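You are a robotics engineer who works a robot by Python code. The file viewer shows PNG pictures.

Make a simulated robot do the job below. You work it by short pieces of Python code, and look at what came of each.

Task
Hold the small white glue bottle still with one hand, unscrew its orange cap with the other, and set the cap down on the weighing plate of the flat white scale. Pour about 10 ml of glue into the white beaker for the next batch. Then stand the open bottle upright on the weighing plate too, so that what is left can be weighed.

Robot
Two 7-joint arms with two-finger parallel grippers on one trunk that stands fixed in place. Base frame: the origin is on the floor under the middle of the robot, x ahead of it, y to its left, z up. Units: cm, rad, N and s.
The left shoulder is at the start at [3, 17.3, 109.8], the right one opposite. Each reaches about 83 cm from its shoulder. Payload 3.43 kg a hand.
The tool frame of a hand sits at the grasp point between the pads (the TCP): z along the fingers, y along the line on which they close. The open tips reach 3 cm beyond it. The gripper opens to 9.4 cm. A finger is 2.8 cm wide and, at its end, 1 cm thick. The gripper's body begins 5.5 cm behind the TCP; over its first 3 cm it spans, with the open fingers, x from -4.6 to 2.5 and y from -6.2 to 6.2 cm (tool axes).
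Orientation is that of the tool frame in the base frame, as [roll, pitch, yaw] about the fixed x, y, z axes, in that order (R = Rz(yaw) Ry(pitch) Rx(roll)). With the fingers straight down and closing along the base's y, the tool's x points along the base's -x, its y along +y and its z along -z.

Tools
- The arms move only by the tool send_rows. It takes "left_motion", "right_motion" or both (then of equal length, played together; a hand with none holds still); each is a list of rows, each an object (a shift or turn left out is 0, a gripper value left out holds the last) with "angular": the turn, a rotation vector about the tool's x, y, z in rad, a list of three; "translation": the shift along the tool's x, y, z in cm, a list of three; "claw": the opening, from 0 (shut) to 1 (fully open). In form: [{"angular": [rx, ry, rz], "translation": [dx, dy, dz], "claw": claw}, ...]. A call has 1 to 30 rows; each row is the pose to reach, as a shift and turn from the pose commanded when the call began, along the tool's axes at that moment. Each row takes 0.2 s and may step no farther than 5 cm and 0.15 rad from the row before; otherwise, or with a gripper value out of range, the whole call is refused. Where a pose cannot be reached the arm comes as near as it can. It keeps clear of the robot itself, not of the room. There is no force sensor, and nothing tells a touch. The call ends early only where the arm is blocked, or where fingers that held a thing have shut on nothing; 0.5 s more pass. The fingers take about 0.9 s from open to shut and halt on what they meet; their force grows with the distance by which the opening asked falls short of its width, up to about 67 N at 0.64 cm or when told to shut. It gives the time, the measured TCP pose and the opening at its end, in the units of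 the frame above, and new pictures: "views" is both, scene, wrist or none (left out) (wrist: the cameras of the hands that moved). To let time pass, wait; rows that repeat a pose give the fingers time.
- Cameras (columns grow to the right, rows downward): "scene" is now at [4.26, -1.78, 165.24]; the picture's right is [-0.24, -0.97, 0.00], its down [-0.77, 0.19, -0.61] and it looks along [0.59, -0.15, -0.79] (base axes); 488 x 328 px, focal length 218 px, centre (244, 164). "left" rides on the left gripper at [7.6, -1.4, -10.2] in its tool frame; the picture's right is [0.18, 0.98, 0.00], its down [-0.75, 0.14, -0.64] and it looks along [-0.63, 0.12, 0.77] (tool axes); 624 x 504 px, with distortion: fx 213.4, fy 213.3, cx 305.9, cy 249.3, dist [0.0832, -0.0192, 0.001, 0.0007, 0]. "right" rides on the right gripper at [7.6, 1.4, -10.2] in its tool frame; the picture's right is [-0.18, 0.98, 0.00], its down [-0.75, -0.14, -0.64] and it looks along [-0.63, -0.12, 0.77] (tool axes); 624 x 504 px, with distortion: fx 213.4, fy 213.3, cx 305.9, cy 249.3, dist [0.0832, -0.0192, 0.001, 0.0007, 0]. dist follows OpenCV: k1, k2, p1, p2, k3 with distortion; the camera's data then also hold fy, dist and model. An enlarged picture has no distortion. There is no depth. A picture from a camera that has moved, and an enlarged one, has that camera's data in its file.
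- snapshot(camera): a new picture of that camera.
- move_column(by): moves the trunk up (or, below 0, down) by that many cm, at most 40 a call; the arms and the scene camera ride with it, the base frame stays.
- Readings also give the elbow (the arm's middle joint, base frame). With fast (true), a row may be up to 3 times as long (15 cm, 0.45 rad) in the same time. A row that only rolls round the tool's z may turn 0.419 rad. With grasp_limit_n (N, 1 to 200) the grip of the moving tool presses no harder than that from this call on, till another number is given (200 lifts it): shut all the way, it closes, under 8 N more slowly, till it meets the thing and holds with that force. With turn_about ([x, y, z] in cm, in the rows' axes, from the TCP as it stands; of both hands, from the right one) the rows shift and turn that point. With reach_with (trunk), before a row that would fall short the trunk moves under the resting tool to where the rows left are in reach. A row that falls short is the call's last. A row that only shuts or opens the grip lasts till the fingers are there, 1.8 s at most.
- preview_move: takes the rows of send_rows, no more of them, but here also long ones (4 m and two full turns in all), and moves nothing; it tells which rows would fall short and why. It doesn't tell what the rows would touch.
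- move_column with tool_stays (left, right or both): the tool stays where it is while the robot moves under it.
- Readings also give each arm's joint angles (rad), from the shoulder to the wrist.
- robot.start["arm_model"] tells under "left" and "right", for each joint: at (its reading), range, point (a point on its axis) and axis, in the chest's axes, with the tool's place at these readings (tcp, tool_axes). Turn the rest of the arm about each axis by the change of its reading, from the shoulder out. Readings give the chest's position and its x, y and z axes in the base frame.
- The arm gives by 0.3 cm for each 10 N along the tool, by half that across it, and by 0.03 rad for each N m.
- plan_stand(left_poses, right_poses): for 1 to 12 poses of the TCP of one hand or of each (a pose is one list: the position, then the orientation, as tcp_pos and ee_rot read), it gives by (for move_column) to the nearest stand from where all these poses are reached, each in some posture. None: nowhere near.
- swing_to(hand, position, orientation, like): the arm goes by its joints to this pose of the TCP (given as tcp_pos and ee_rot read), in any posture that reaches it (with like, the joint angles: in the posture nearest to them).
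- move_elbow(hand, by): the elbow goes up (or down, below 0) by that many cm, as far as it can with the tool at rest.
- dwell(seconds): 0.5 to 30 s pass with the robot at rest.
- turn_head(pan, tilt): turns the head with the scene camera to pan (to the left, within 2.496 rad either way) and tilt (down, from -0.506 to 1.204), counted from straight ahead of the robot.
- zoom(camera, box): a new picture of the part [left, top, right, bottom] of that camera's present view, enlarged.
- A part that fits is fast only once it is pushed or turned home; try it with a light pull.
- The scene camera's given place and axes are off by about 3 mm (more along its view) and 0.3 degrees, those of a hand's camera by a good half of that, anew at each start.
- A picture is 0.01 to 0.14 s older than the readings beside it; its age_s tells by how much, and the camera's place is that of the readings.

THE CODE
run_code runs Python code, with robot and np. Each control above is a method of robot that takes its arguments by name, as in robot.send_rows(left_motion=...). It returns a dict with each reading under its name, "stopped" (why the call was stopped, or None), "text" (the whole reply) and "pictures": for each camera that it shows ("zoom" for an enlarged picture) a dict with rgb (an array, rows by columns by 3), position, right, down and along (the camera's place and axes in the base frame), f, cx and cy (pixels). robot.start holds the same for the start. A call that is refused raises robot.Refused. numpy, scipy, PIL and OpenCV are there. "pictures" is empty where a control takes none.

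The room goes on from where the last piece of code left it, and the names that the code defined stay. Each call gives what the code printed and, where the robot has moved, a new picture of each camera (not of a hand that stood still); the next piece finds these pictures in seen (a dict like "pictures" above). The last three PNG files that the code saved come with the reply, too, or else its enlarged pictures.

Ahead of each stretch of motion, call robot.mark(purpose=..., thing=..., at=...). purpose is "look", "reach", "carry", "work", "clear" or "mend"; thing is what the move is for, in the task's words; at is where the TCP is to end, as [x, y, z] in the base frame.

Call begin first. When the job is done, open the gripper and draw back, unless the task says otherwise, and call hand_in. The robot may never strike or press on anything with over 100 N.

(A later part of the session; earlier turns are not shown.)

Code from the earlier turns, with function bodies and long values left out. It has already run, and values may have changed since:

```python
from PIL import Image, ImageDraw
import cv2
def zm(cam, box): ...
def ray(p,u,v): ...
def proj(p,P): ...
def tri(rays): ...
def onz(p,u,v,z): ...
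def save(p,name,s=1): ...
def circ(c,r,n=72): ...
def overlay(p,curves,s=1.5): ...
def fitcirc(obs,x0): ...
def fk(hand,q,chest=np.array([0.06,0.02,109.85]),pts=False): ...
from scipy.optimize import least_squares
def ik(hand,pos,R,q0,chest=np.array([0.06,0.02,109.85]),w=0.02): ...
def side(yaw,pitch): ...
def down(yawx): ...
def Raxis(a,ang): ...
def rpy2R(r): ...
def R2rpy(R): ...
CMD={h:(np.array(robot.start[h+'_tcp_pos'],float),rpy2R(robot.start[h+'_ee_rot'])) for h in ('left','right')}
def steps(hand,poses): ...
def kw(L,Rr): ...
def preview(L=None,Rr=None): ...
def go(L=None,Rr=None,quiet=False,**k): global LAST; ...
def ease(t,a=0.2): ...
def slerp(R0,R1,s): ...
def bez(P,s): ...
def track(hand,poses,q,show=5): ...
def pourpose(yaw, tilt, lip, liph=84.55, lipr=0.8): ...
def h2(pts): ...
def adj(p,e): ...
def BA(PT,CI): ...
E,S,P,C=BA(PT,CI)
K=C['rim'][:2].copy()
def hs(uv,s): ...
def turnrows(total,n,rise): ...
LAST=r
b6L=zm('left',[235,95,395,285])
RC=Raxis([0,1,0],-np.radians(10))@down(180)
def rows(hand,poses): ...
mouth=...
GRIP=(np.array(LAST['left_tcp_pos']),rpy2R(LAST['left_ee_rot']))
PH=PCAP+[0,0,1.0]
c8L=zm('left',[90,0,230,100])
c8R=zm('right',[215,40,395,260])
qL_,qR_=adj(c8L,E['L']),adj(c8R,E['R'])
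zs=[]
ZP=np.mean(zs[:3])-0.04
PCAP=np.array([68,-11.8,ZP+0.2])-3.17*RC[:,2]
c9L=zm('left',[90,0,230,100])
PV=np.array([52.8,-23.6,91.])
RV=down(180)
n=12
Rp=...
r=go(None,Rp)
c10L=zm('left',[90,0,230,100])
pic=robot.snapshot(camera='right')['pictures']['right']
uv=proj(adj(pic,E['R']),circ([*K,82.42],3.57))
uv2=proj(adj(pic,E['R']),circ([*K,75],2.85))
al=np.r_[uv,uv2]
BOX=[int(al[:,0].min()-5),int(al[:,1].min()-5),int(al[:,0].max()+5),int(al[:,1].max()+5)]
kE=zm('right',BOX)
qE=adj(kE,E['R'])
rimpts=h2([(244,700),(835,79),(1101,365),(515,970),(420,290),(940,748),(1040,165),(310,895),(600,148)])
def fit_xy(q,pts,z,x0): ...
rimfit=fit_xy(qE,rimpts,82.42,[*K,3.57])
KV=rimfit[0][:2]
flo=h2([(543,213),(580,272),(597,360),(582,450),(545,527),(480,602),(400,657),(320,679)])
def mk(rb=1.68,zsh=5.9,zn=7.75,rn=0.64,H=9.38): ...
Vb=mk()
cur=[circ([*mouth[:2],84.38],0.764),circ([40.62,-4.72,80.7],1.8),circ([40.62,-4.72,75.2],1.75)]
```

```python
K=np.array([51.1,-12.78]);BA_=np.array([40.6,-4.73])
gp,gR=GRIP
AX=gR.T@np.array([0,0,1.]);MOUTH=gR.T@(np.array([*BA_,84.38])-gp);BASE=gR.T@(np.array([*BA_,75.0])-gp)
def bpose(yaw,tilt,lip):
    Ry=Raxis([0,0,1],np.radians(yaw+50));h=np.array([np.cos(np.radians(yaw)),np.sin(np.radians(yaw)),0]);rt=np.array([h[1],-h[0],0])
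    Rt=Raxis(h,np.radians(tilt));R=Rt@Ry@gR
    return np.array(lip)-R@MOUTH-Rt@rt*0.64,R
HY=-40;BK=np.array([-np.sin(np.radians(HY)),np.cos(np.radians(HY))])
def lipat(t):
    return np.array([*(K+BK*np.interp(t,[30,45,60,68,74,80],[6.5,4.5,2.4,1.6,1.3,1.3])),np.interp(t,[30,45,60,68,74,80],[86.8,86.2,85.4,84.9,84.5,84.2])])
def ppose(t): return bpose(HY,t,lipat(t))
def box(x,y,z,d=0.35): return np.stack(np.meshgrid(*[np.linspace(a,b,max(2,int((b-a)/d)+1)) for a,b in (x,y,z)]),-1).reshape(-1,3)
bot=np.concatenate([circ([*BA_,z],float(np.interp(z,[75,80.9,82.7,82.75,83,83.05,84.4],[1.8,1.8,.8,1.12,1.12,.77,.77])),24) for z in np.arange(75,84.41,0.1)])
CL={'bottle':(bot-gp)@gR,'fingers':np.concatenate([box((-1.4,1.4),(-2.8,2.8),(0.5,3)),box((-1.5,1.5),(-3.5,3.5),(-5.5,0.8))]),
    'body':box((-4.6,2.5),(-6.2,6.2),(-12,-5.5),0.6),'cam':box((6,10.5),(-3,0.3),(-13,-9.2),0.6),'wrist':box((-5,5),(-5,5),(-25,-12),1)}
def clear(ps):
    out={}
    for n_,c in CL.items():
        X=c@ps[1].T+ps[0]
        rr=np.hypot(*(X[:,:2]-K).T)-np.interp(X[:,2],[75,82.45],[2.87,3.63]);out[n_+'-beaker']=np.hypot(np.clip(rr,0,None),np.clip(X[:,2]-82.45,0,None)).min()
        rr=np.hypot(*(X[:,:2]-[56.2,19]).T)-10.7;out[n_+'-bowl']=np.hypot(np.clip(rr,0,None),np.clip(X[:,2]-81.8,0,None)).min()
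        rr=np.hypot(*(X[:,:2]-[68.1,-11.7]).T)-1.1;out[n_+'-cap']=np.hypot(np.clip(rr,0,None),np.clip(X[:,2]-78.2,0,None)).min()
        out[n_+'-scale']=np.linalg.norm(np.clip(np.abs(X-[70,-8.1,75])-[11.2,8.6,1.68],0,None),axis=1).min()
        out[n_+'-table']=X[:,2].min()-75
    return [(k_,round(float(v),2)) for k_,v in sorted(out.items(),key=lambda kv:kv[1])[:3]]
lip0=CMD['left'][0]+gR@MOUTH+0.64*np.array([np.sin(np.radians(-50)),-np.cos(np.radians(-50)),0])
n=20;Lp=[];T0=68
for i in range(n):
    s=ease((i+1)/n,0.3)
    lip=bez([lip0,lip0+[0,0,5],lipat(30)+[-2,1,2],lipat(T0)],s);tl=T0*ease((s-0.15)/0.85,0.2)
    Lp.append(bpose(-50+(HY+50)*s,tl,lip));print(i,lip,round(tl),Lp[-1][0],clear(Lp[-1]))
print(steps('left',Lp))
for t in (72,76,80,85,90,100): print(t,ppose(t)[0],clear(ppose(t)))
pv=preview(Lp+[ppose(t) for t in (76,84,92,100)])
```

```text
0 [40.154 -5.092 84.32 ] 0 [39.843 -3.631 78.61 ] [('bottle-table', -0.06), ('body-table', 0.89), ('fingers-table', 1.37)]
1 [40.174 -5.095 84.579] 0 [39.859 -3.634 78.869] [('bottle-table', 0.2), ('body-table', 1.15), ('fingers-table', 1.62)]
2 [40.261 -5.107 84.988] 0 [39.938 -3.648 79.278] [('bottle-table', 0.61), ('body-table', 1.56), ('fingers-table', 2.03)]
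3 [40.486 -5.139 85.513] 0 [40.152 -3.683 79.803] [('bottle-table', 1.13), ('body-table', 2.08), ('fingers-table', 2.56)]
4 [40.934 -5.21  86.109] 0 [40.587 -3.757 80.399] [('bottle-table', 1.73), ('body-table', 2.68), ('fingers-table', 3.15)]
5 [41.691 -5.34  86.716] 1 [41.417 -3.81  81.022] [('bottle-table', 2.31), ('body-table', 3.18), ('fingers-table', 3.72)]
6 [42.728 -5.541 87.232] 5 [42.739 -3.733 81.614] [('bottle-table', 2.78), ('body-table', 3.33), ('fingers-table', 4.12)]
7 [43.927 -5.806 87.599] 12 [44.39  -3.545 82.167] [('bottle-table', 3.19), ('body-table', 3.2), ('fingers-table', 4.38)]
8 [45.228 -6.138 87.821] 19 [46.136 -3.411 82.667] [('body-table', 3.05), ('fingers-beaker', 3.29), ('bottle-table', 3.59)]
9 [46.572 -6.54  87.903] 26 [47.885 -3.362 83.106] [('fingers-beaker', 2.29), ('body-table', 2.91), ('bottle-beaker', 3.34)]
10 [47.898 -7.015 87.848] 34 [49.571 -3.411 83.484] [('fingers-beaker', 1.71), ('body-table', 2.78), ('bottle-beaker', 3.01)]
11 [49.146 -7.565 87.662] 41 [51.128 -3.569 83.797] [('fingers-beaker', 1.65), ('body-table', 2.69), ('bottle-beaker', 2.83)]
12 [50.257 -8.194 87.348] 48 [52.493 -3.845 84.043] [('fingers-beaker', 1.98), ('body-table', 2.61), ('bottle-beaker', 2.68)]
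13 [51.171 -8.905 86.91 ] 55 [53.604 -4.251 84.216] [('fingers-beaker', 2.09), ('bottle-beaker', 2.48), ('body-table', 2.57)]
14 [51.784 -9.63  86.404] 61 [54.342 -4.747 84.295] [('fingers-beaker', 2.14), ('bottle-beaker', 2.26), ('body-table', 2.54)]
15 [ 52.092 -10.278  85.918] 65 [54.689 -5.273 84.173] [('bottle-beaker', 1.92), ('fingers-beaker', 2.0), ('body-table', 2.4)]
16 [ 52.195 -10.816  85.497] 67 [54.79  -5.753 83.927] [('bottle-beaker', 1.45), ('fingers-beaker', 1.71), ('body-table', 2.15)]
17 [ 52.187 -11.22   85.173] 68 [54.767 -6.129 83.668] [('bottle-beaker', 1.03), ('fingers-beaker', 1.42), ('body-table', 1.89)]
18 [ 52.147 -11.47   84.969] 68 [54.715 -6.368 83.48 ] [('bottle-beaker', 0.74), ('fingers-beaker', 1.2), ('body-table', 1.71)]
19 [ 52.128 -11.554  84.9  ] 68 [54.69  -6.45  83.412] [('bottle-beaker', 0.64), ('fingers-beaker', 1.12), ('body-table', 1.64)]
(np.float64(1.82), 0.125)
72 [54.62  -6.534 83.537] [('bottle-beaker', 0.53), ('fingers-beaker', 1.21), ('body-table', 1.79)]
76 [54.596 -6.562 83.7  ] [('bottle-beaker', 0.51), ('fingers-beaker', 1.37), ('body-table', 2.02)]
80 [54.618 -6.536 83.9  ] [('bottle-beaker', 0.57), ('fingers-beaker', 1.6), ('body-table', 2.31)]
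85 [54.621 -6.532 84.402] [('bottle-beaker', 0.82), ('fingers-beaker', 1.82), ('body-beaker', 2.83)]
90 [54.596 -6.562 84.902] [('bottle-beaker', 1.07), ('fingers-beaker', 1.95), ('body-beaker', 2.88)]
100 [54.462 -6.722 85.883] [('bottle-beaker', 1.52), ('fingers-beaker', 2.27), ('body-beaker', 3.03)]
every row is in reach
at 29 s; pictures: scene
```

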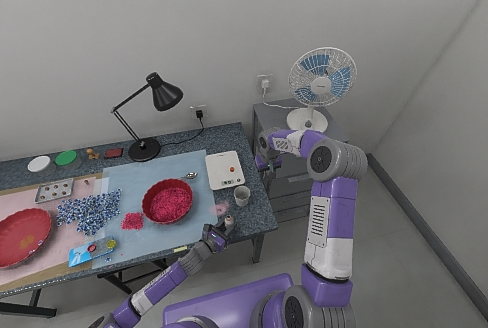

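```python
for t in (35,45,50,55,60,65,70,75,80,85,90):
    o=[]
    for d in (1.2,1.6,2.0):
        for z in np.arange(83.5,92,0.1):
            c=clear(bpose(HY,t,[*(K+BK*d),z]))
            if c[0][1]>=0.7: o.append((d,round(float(z),1),c[0][0]));break
    print(t,o)
```

```text
35 [(1.2, 90.8, 'fingers-beaker'), (1.6, 90.8, 'fingers-beaker'), (2.0, 90.7, 'fingers-beaker')]
45 [(1.2, 89.8, 'fingers-beaker'), (1.6, 89.4, 'fingers-beaker'), (2.0, 89.0, 'fingers-beaker')]
50 [(1.2, 89.1, 'fingers-beaker'), (1.6, 88.7, 'fingers-beaker'), (2.0, 88.4, 'fingers-beaker')]
55 [(1.2, 88.4, 'fingers-beaker'), (1.6, 88.2, 'fingers-beaker'), (2.0, 87.9, 'fingers-beaker')]
60 [(1.2, 87.9, 'fingers-beaker'), (1.6, 87.7, 'fingers-beaker'), (2.0, 85.3, 'bottle-beaker')]
65 [(1.2, 87.5, 'fingers-beaker'), (1.6, 85.3, 'bottle-beaker'), (2.0, 84.8, 'bottle-beaker')]
70 [(1.2, 85.3, 'bottle-beaker'), (1.6, 84.9, 'bottle-beaker'), (2.0, 84.4, 'bottle-beaker')]
75 [(1.2, 84.9, 'bottle-beaker'), (1.6, 84.5, 'bottle-beaker'), (2.0, 84.1, 'bottle-beaker')]
80 [(1.2, 84.5, 'bottle-beaker'), (1.6, 84.2, 'bottle-beaker'), (2.0, 83.9, 'bottle-beaker')]
85 [(1.2, 84.2, 'bottle-beaker'), (1.6, 83.9, 'bottle-beaker'), (2.0, 83.8, 'bottle-beaker')]
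90 [(1.2, 83.9, 'bottle-beaker'), (1.6, 83.7, 'bottle-beaker'), (2.0, 83.7, 'bottle-beaker')]
at 29 s; pictures: none, as the robot has not moved
```

```python
TT=[30,45,50,55,60,65,70,75,80,85,90]
def lipat(t):
    return np.array([*(K+BK*np.interp(t,TT,[5.5,3.6,3.05,2.55,2.15,1.9,1.75,1.6,1.5,1.4,1.4])),np.interp(t,TT,[86.8,86,85.8,85.6,85.35,85.05,84.8,84.55,84.35,84.15,83.95])])
n=19;Lp=[];T0=62
for i in range(n):
    s=ease((i+1)/n,0.3)
    lip=bez([lip0+[0,0,0.1],lip0+[0,0,5],lipat(45)+[-2,0.8,1.8],lipat(T0)],s);tl=T0*ease((s-0.15)/0.85,0.12)
    Lp.append(bpose(-50+(HY+50)*s,tl,lip))
cl=[clear(p)[0] for p in Lp];print(cl,steps('left',Lp))
assert min(c[1] for c in cl[4:])>0.6
robot.mark(purpose='carry',thing='glue bottle to the white beaker',at=Lp[-1][0].tolist())
r=go(Lp,None,grasp_limit_n=25)
def tiltnow(): return np.degrees(np.arccos((rpy2R(LAST['left_ee_rot'])@AX)[2]))
print('tilt',tiltnow())
BOX2=[385,55,545,185]
k1=zm('right',BOX2);save(k1,'a.png',2)
m1=zm('left',[230,50,450,230]);save(m1,'b.png',1.5)
```

```text
[('bottle-table', 0.05), ('bottle-table', 0.33), ('bottle-table', 0.76), ('bottle-table', 1.3), ('bottle-table', 1.88), ('bottle-table', 2.39), ('bottle-table', 2.78), ('body-table', 2.89), ('fingers-beaker', 2.59), ('fingers-beaker', 1.36), ('fingers-beaker', 0.54), ('fingers-beaker', 0.36), ('fingers-beaker', 0.78), ('fingers-beaker', 0.84), ('fingers-beaker', 1.09), ('bottle-beaker', 1.12), ('bottle-beaker', 1.01), ('bottle-beaker', 0.9), ('bottle-beaker', 0.86)] (np.float64(1.7), 0.11)
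Traceback (most recent call last):
  File "code33", line 11, in <module>
    assert min(c[1] for c in cl[4:])>0.6
           ^^^^^^^^^^^^^^^^^^^^^^^^^^^^^
AssertionError
at 29 s; pictures: none, as the robot has not moved
```

```python
Lp=[]
for i in range(n):
    s=ease((i+1)/n,0.3)
    lip=bez([lip0+[0,0,0.1],lip0+[0,0,5],lipat(45)+[-1.5,2.8,1.8],lipat(T0)],s);tl=T0*ease((s-0.15)/0.85,0.12)
    Lp.append(bpose(-50+(HY+50)*s,tl,lip))
cl=[clear(p)[0] for p in Lp];print(cl,steps('left',Lp))
assert min(c[1] for c in cl[4:])>0.8
robot.mark(purpose='carry',thing='glue bottle to the white beaker',at=Lp[-1][0].tolist())
r=go(Lp,None,grasp_limit_n=25)
def tiltnow(): return np.degrees(np.arccos((rpy2R(LAST['left_ee_rot'])@AX)[2]))
print('tilt',tiltnow())
BOX2=[385,55,545,185]
k1=zm('right',BOX2);save(k1,'a.png',2)
m1=zm('left',[230,50,450,230]);save(m1,'b.png',1.5)
```

```text
[('bottle-table', 0.05), ('bottle-table', 0.33), ('bottle-table', 0.76), ('bottle-table', 1.3), ('bottle-table', 1.88), ('bottle-table', 2.39), ('bottle-table', 2.78), ('body-table', 2.89), ('body-table', 2.72), ('fingers-beaker', 1.96), ('fingers-beaker', 1.36), ('fingers-beaker', 1.27), ('fingers-beaker', 1.6), ('fingers-beaker', 1.55), ('bottle-beaker', 1.58), ('bottle-beaker', 1.39), ('bottle-beaker', 1.13), ('bottle-beaker', 0.94), ('bottle-beaker', 0.86)] (np.float64(1.72), 0.11)
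clock: 33.0
left_tcp_pos: [54.9, -6.09, 83.26]
left_ee_rot: [-1.73, -0.47, -1.925]
left_opening: 3.54
left_joint angles: [0.667, 1.805, 0.869, 1.824, -0.527, -0.97, 0.665]
left_elbow: [28.87, 30.05, 94.93]
right_tcp_pos: [52.74, -23.78, 90.9]
right_ee_rot: [3.14, 0.004, -3.141]
right_opening: 3.72
right_joint angles: [0.204, 0.784, 0.145, 1.504, -0.583, 0.906, 0.274]
right_elbow: [27.65, -28.79, 127.29]
left joints allow a turn about the tool's z of: [5.934, -2.618]
trunk travel left (down, up): [-21.5, 19.5]
chest position: [-0.09, 0.01, 109.83]
chest axes: [[1.0, 0.0, 0.0], [0.0, 1.0, 0.0001], [0.0, -0.0001, 1.0]]
head pan, tilt: [-0.241, 0.913]
left err [0.04  0.157 0.091] [-0.005  0.002 -0.002]
right err [-0.06 -0.18 -0.1 ] [ 0.002 -0.004  0.001]
tilt 61.70584960085276
at 33 s; pictures: scene, left, a.png, b.png
```

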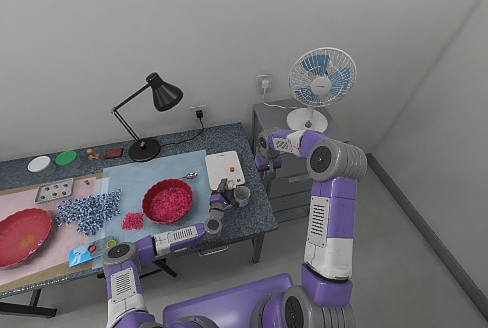

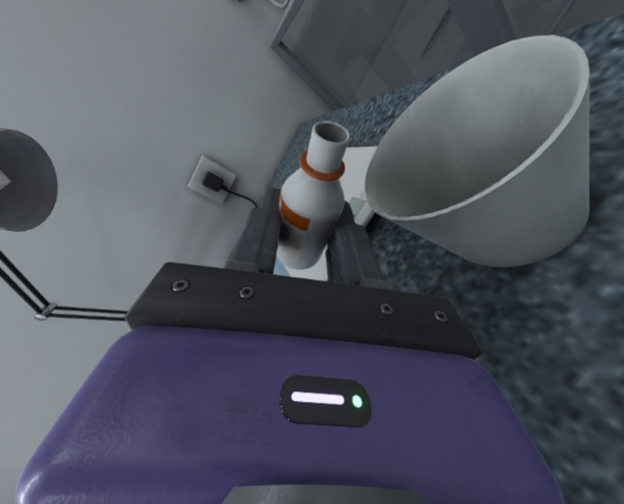

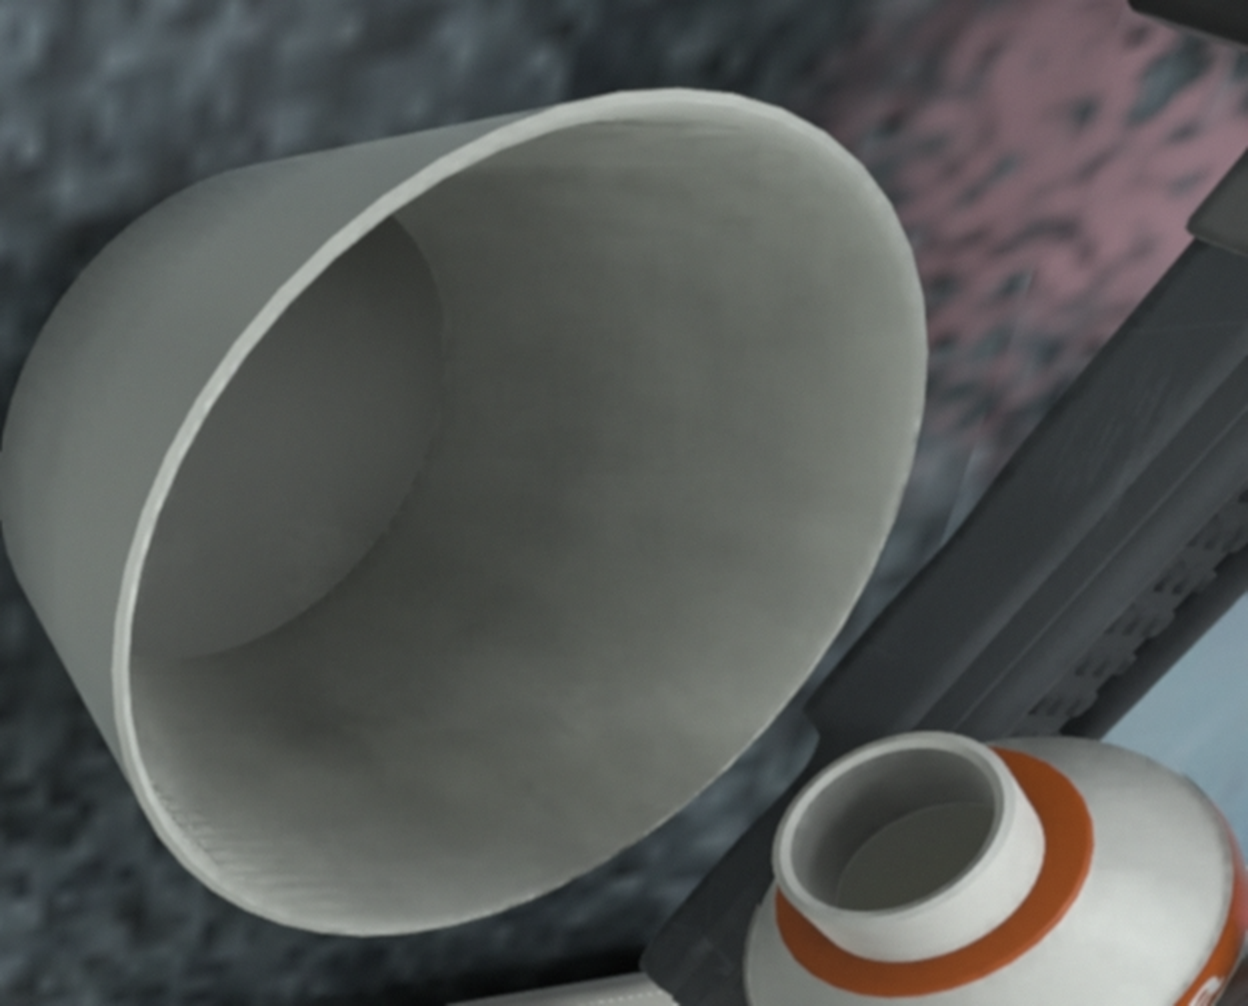

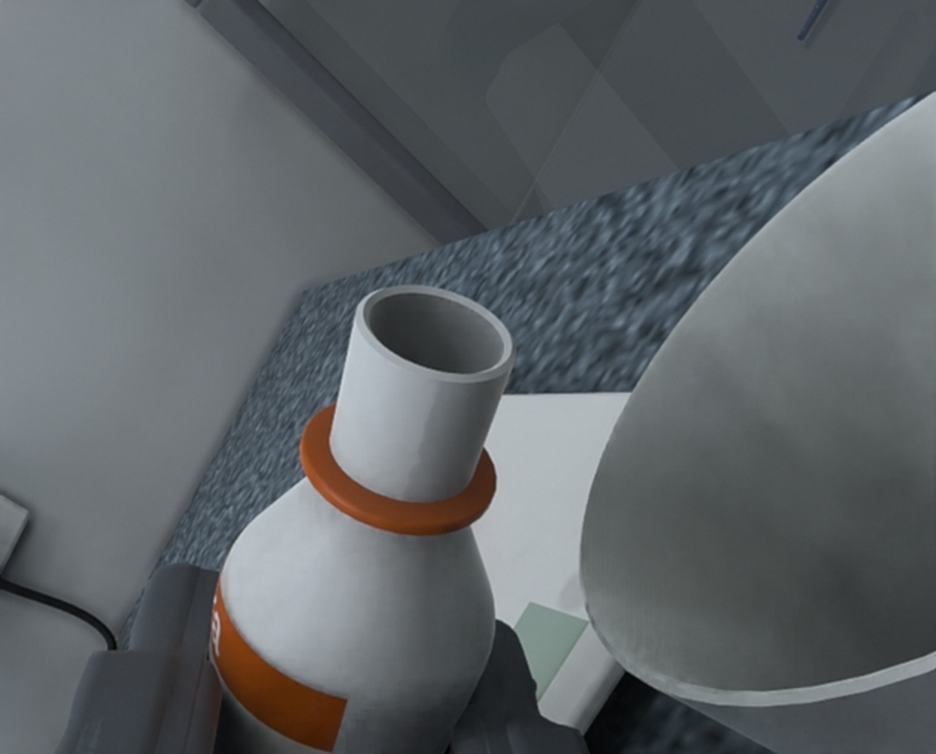

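```python
X,res=tri([ray(adj(k1,E['R']),*hs((893,828),2)),ray(adj(m1,E['L']),*hs((435,333),1.5))])
print('mouth',X,res,'model',np.array(LAST['left_tcp_pos'])+rpy2R(LAST['left_ee_rot'])@MOUTH,'from centre',np.linalg.norm(X[:2]-K))
print('V <',Vb(62,-0.75))
assert np.linalg.norm(X[:2]-K)<2.3
TC=62
def tip(t1,n,**k):
    global TC
    L=[ppose(TC+(t1-TC)*ease((i+1)/n,0.3)) for i in range(n)]
    r=go(L,None,quiet=True,**k);TC=t1
    print('clock',r['clock'],'tilt',round(tiltnow(),2),'R',r['right_tcp_pos']);return r
robot.mark(purpose='work',thing='pour glue into the white beaker',at=ppose(82)[0].tolist())
tip(74,7)
k2=zm('right',BOX2);save(k2,'a.png',2)
m2=zm('left',[230,50,450,230]);save(m2,'b.png',1.5)
```

```text
mouth [ 52.796 -10.913  85.954] [np.float64(0.0276309745173882), np.float64(0.027630974517379208)] model [ 52.647 -10.805  85.914] from centre 2.5225273839262625
V < 51.694579523407796
Traceback (most recent call last):
  File "code35", line 5, in <module>
    assert np.linalg.norm(X[:2]-K)<2.3
           ^^^^^^^^^^^^^^^^^^^^^^^^^^^
AssertionError
at 33 s; pictures: none, as the robot has not moved
```

```python
TT2=[30,45,50,55,62,66,70,75,80,85,90]
def lipat(t):
    return np.array([*(K+BK*np.interp(t,TT2,[5.5,3.6,3.05,2.55,2.05,1.75,1.5,1.25,1.1,1.1,1.1])),np.interp(t,TT2,[86.8,86,85.8,85.6,85.23,85.15,85.0,84.8,84.55,84.3,84.1])])
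print([clear(ppose(t))[0] for t in (66,70,75,80,85,90)])
TC=62
def tip(t1,n,**k):
    global TC
    L=[ppose(TC+(t1-TC)*ease((i+1)/n,0.3)) for i in range(n)]
    r=go(L,None,quiet=True,**k);TC=t1
    print('clock',r['clock'],'tilt',round(tiltnow(),2),'R',r['right_tcp_pos']);return r
robot.mark(purpose='work',thing='pour glue into the white beaker',at=ppose(82)[0].tolist())
tip(73,7)
k2=zm('right',BOX2);save(k2,'a.png',2)
m2=zm('left',[230,50,450,230]);save(m2,'b.png',1.5)
```

```text
[('bottle-beaker', 0.8), ('bottle-beaker', 0.74), ('bottle-beaker', 0.71), ('bottle-beaker', 0.71), ('bottle-beaker', 0.79), ('bottle-beaker', 0.89)]
clock 34.8 tilt 73.14 R [52.74, -23.78, 90.9]
at 35 s; pictures: scene, left, a.png, b.png
```

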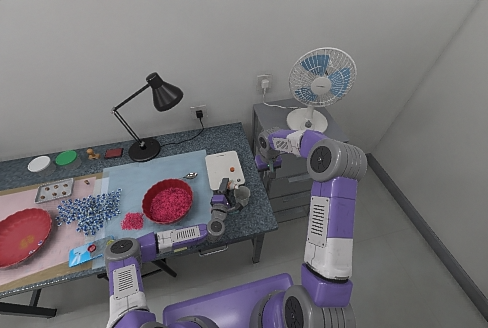

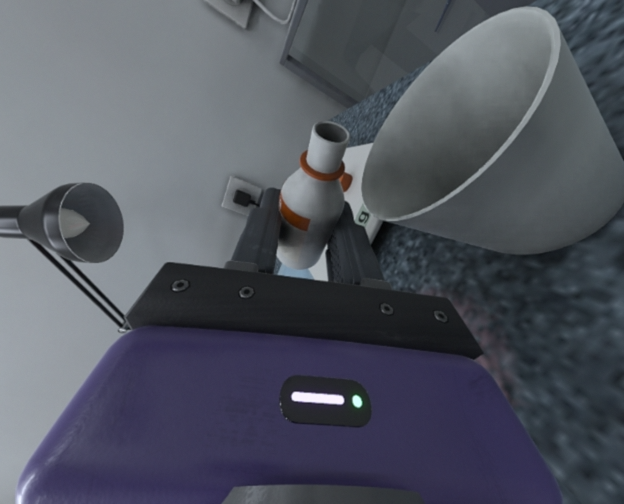

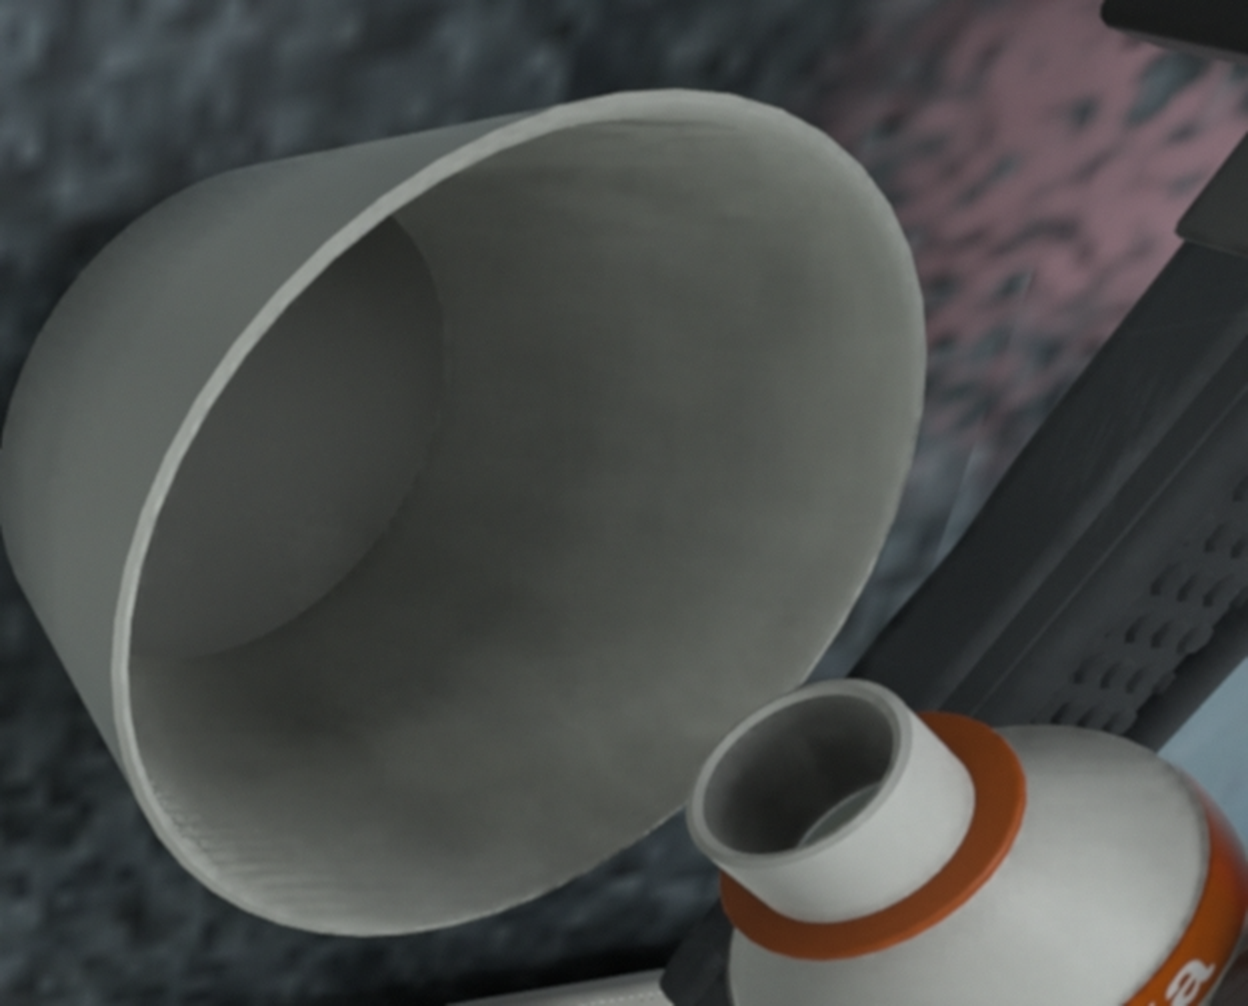

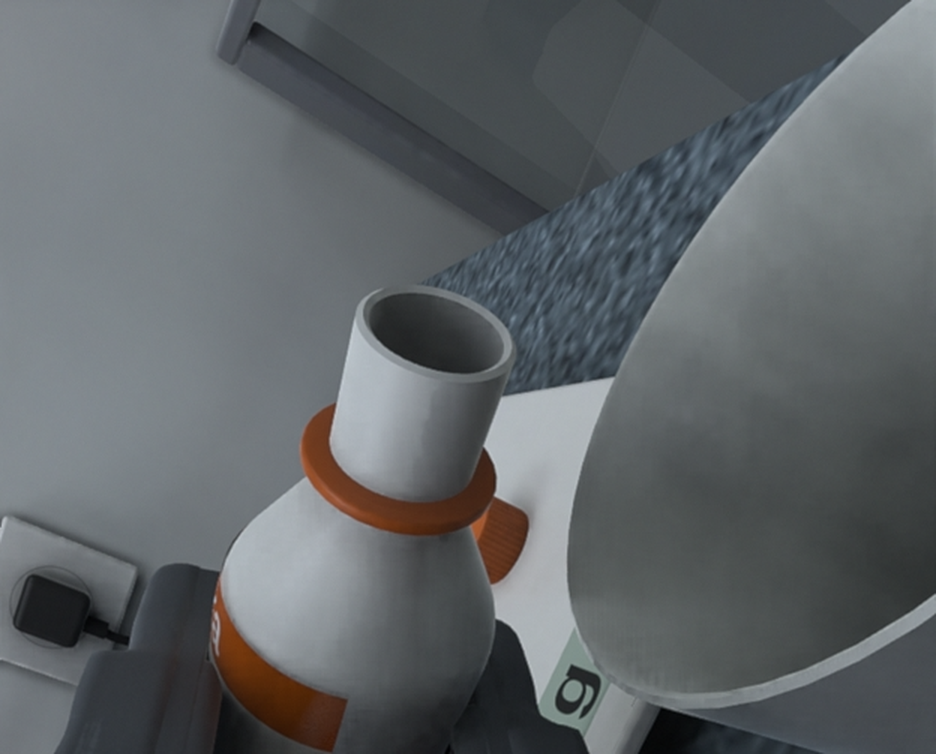

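```python
def enh(p,lo,hi,s=2):
    a=(p['rgb'] if isinstance(p,dict) else p).astype(float)
    im=Image.fromarray(np.clip((a-lo)/(hi-lo)*255,0,255).astype(np.uint8));return im.resize((int(im.width*s),int(im.height*s)),Image.LANCZOS)
mm=zm('right',[468,135,518,185]);enh(mm,20,140,1.5).save('a.png')
print(Vb(73,-0.47),Vb(73,-0.6))
```

```text
42.65854462751599 39.9910119448102
at 35 s; pictures: a.png
```

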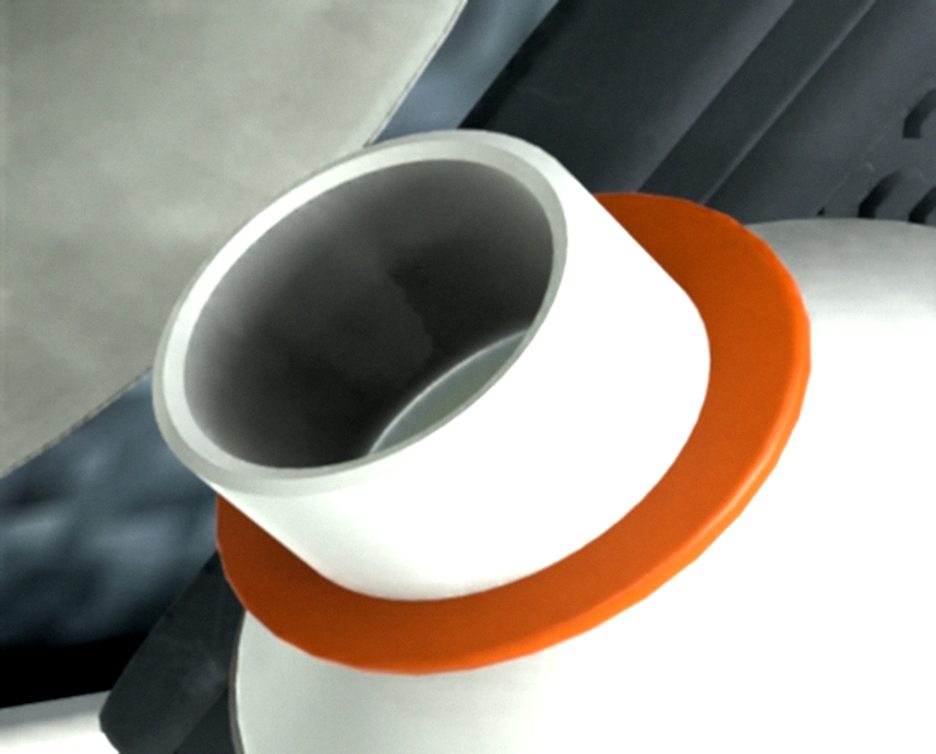

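```python
tip(79,5)
k3=zm('right',BOX2);save(k3,'a.png',2)
m3=zm('left',[270,70,470,230]);save(m3,'b.png',1.5)
```

```text
clock 36.2 tilt 79.1 R [52.74, -23.78, 90.9]
at 38 s; pictures: scene, left, a.png, b.png
```

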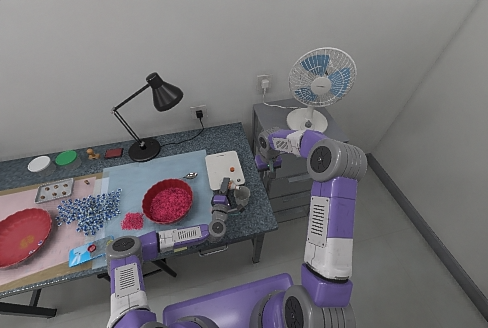

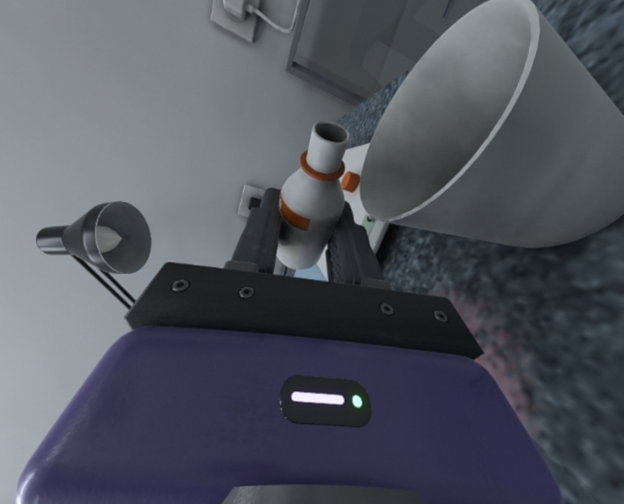

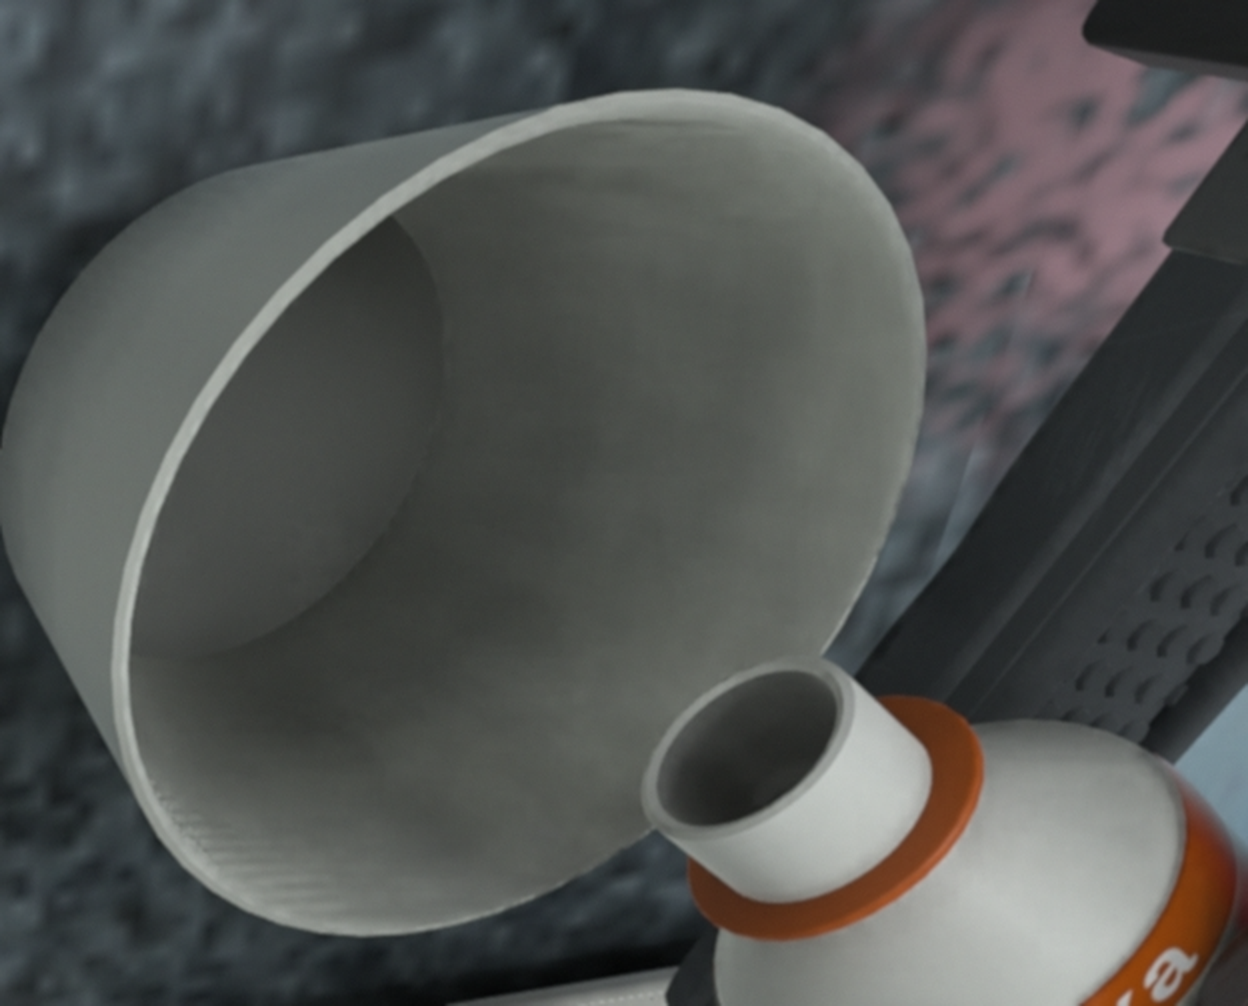

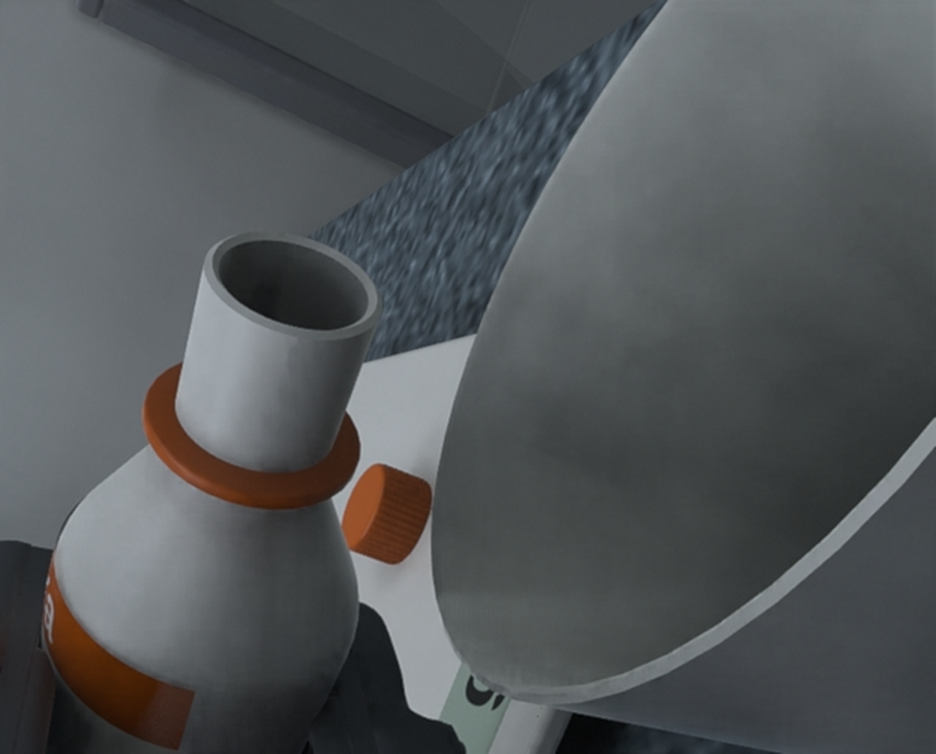

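```python
tip(82,3)
k4=zm('right',BOX2);m4=zm('left',[270,70,470,230])
save(k4,'a.png',2);save(m4,'b.png',1.5)
```

```text
clock 42.8 tilt 81.91 R [52.74, -23.78, 90.9]
at 44 s; pictures: scene, a.png, b.png
```

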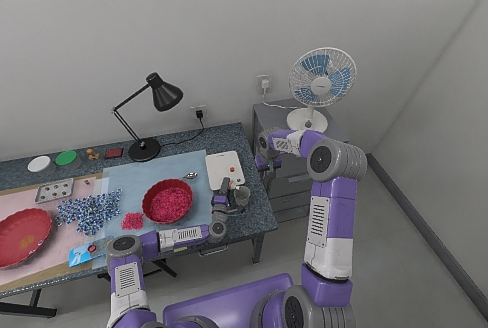

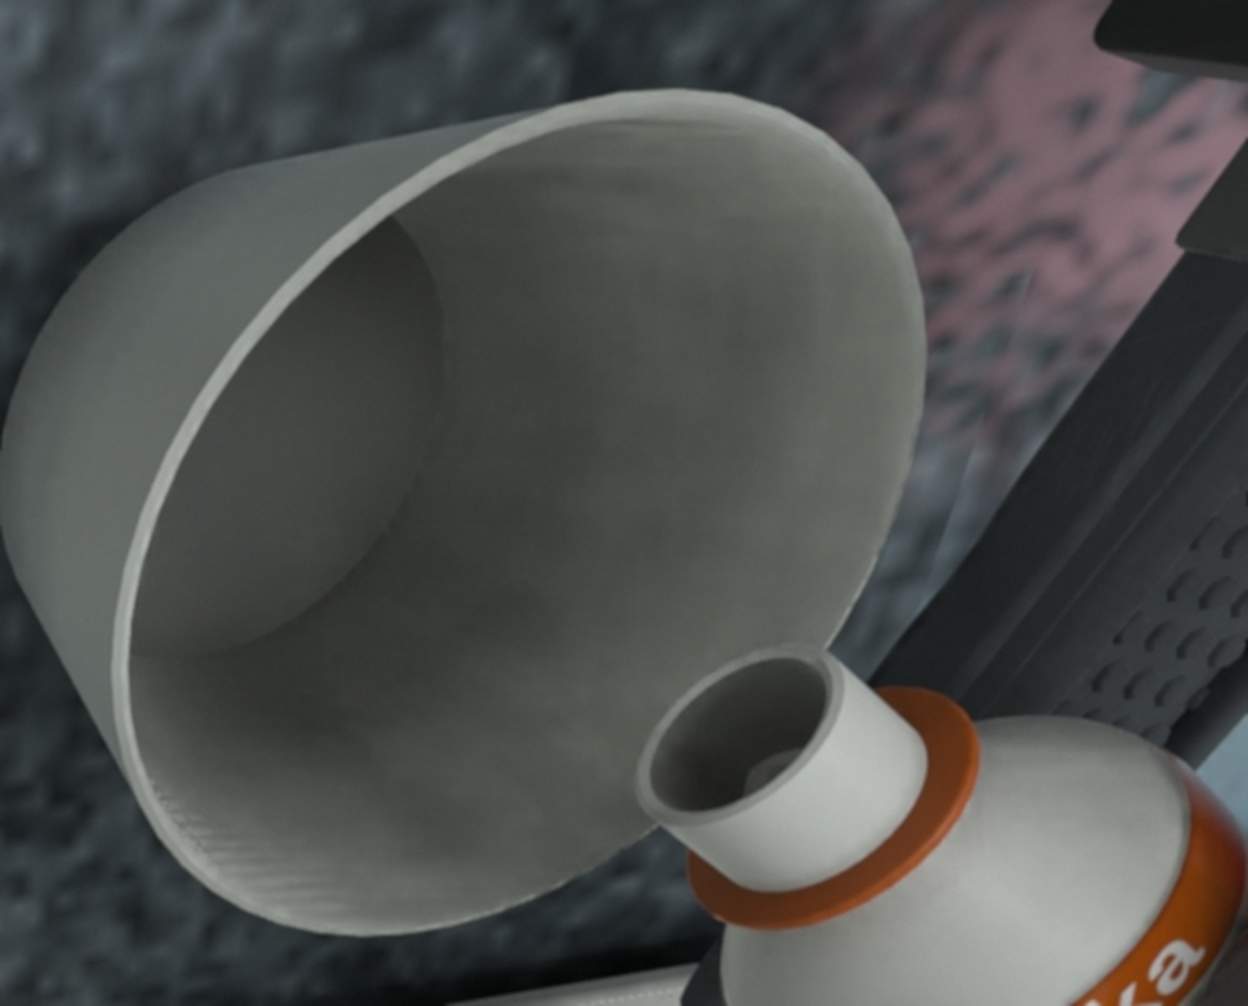

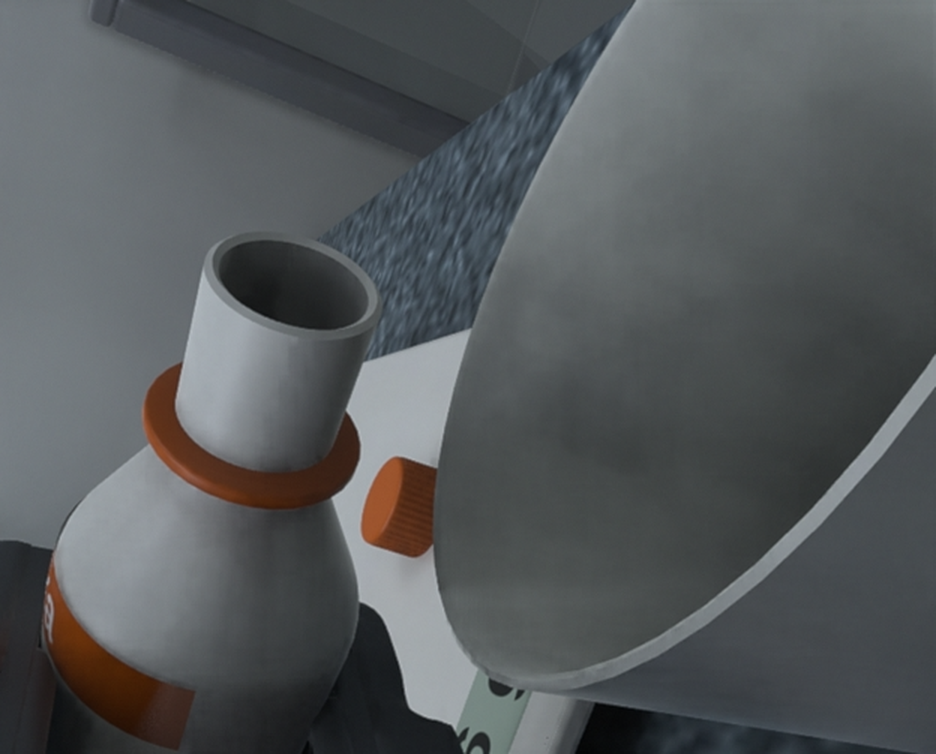

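```python
ZF=75.15
def unwrap(p,az=np.radians(np.linspace(-15,130,600)),zz=np.linspace(76.35,74.85,300)):
    A,Z=np.meshgrid(az,zz);rr=2.65+0.115*(Z-ZF)
    X=np.stack([KV[0]+rr*np.cos(A),KV[1]+rr*np.sin(A),Z],-1).reshape(-1,3)
    q=dict(qE);q['f'],q['cx'],q['cy']=p['f'],p['cx'],p['cy']
    uv=proj(q,X).reshape(len(zz),len(az),2).astype(np.float32)
    return cv2.remap(p['rgb'],uv[...,0],uv[...,1],cv2.INTER_CUBIC)
def gauge(ps,name):
    ims=[]
    for p in ps:
        im=enh(unwrap(p),45,125,1);d=ImageDraw.Draw(im)
        for v,h in ((0,0),(5,0.224),(10,0.445),(15,0.66)):
            y=(76.35-ZF-h)/1.5*299
            for x in (0,140,290,440,580): d.line([x,y,x+15,y],fill='yellow')
            d.text((18,y-5),str(v),fill='yellow')
        ims.append(np.array(im))
    Image.fromarray(np.concatenate(ims,0)).save(name)
BOX3=[392,75,482,160]
f0=zm('right',BOX3)
tip(86.5,5)
m5=zm('left',[270,70,470,230]);k5=zm('right',BOX2);f5=zm('right',BOX3)
save(k5,'a.png',2);save(m5,'b.png',1.5);gauge([f0,k5,f5],'c.png')
```

```text
clock 49.8 tilt 86.17 R [52.74, -23.78, 90.9]
at 52 s; pictures: scene, left, a.png, b.png, c.png
```

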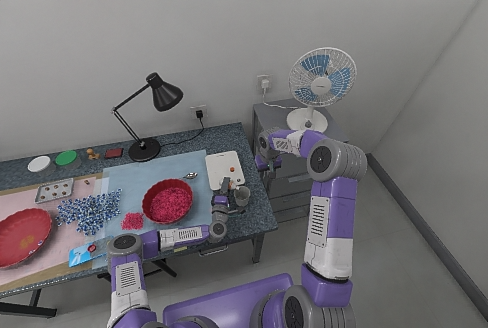

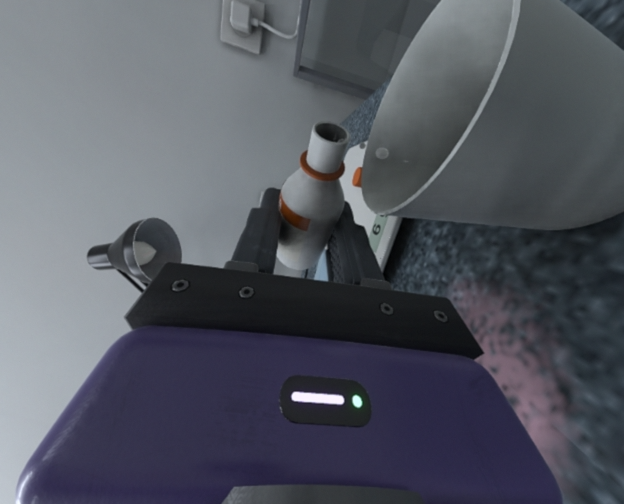

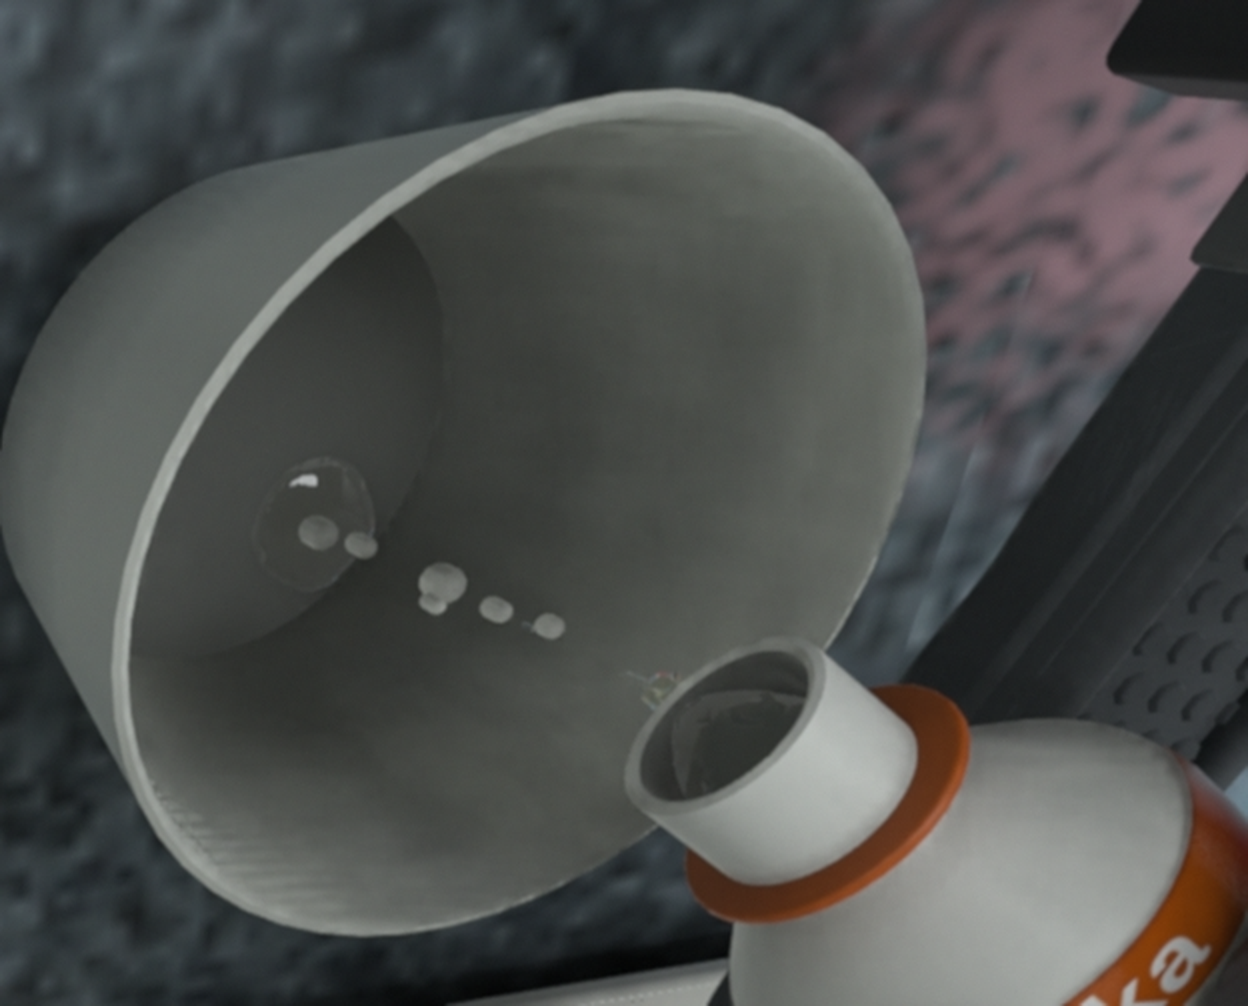

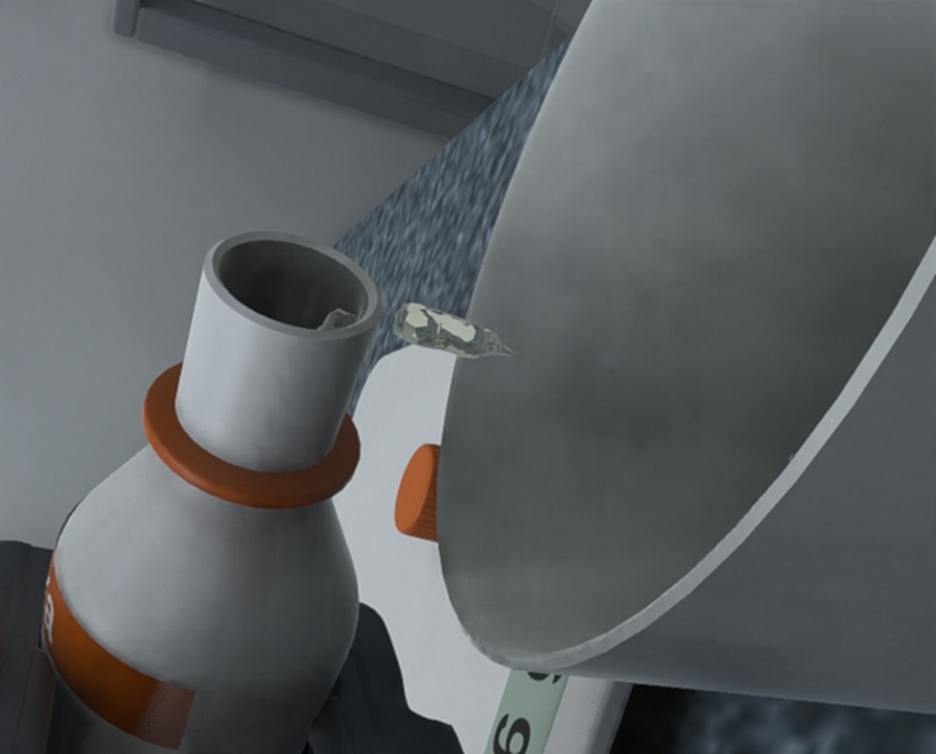

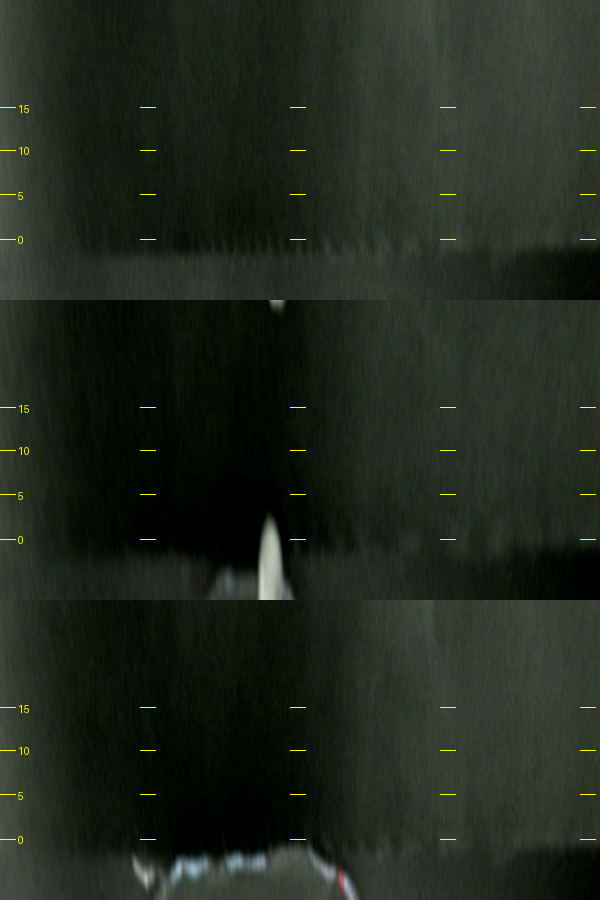

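```python
def gauge(ps,name,Z0=75.095):
    ims=[]
    for p in ps:
        u=unwrap(p);md=np.median(u);im=enh(u,md-30,md+45,1);d=ImageDraw.Draw(im)
        for v,h in ((0,0),(5,0.224),(10,0.445),(15,0.66)):
            y=(76.35-Z0-h)/1.5*299
            for x in (0,140,290,440,580): d.line([x,y,x+15,y],fill='yellow')
            d.text((18,y-5),str(v),fill='yellow')
        ims.append(np.array(im))
    Image.fromarray(np.concatenate(ims,0)).save(name)
k6=zm('right',BOX2);f6=zm('right',BOX3);m6=zm('left',[290,90,420,195])
save(k6,'a.png',2);save(m6,'b.png',1.5);gauge([f0,k6,f6],'c.png')
```

```text
at 57 s; pictures: a.png, b.png, c.png
```

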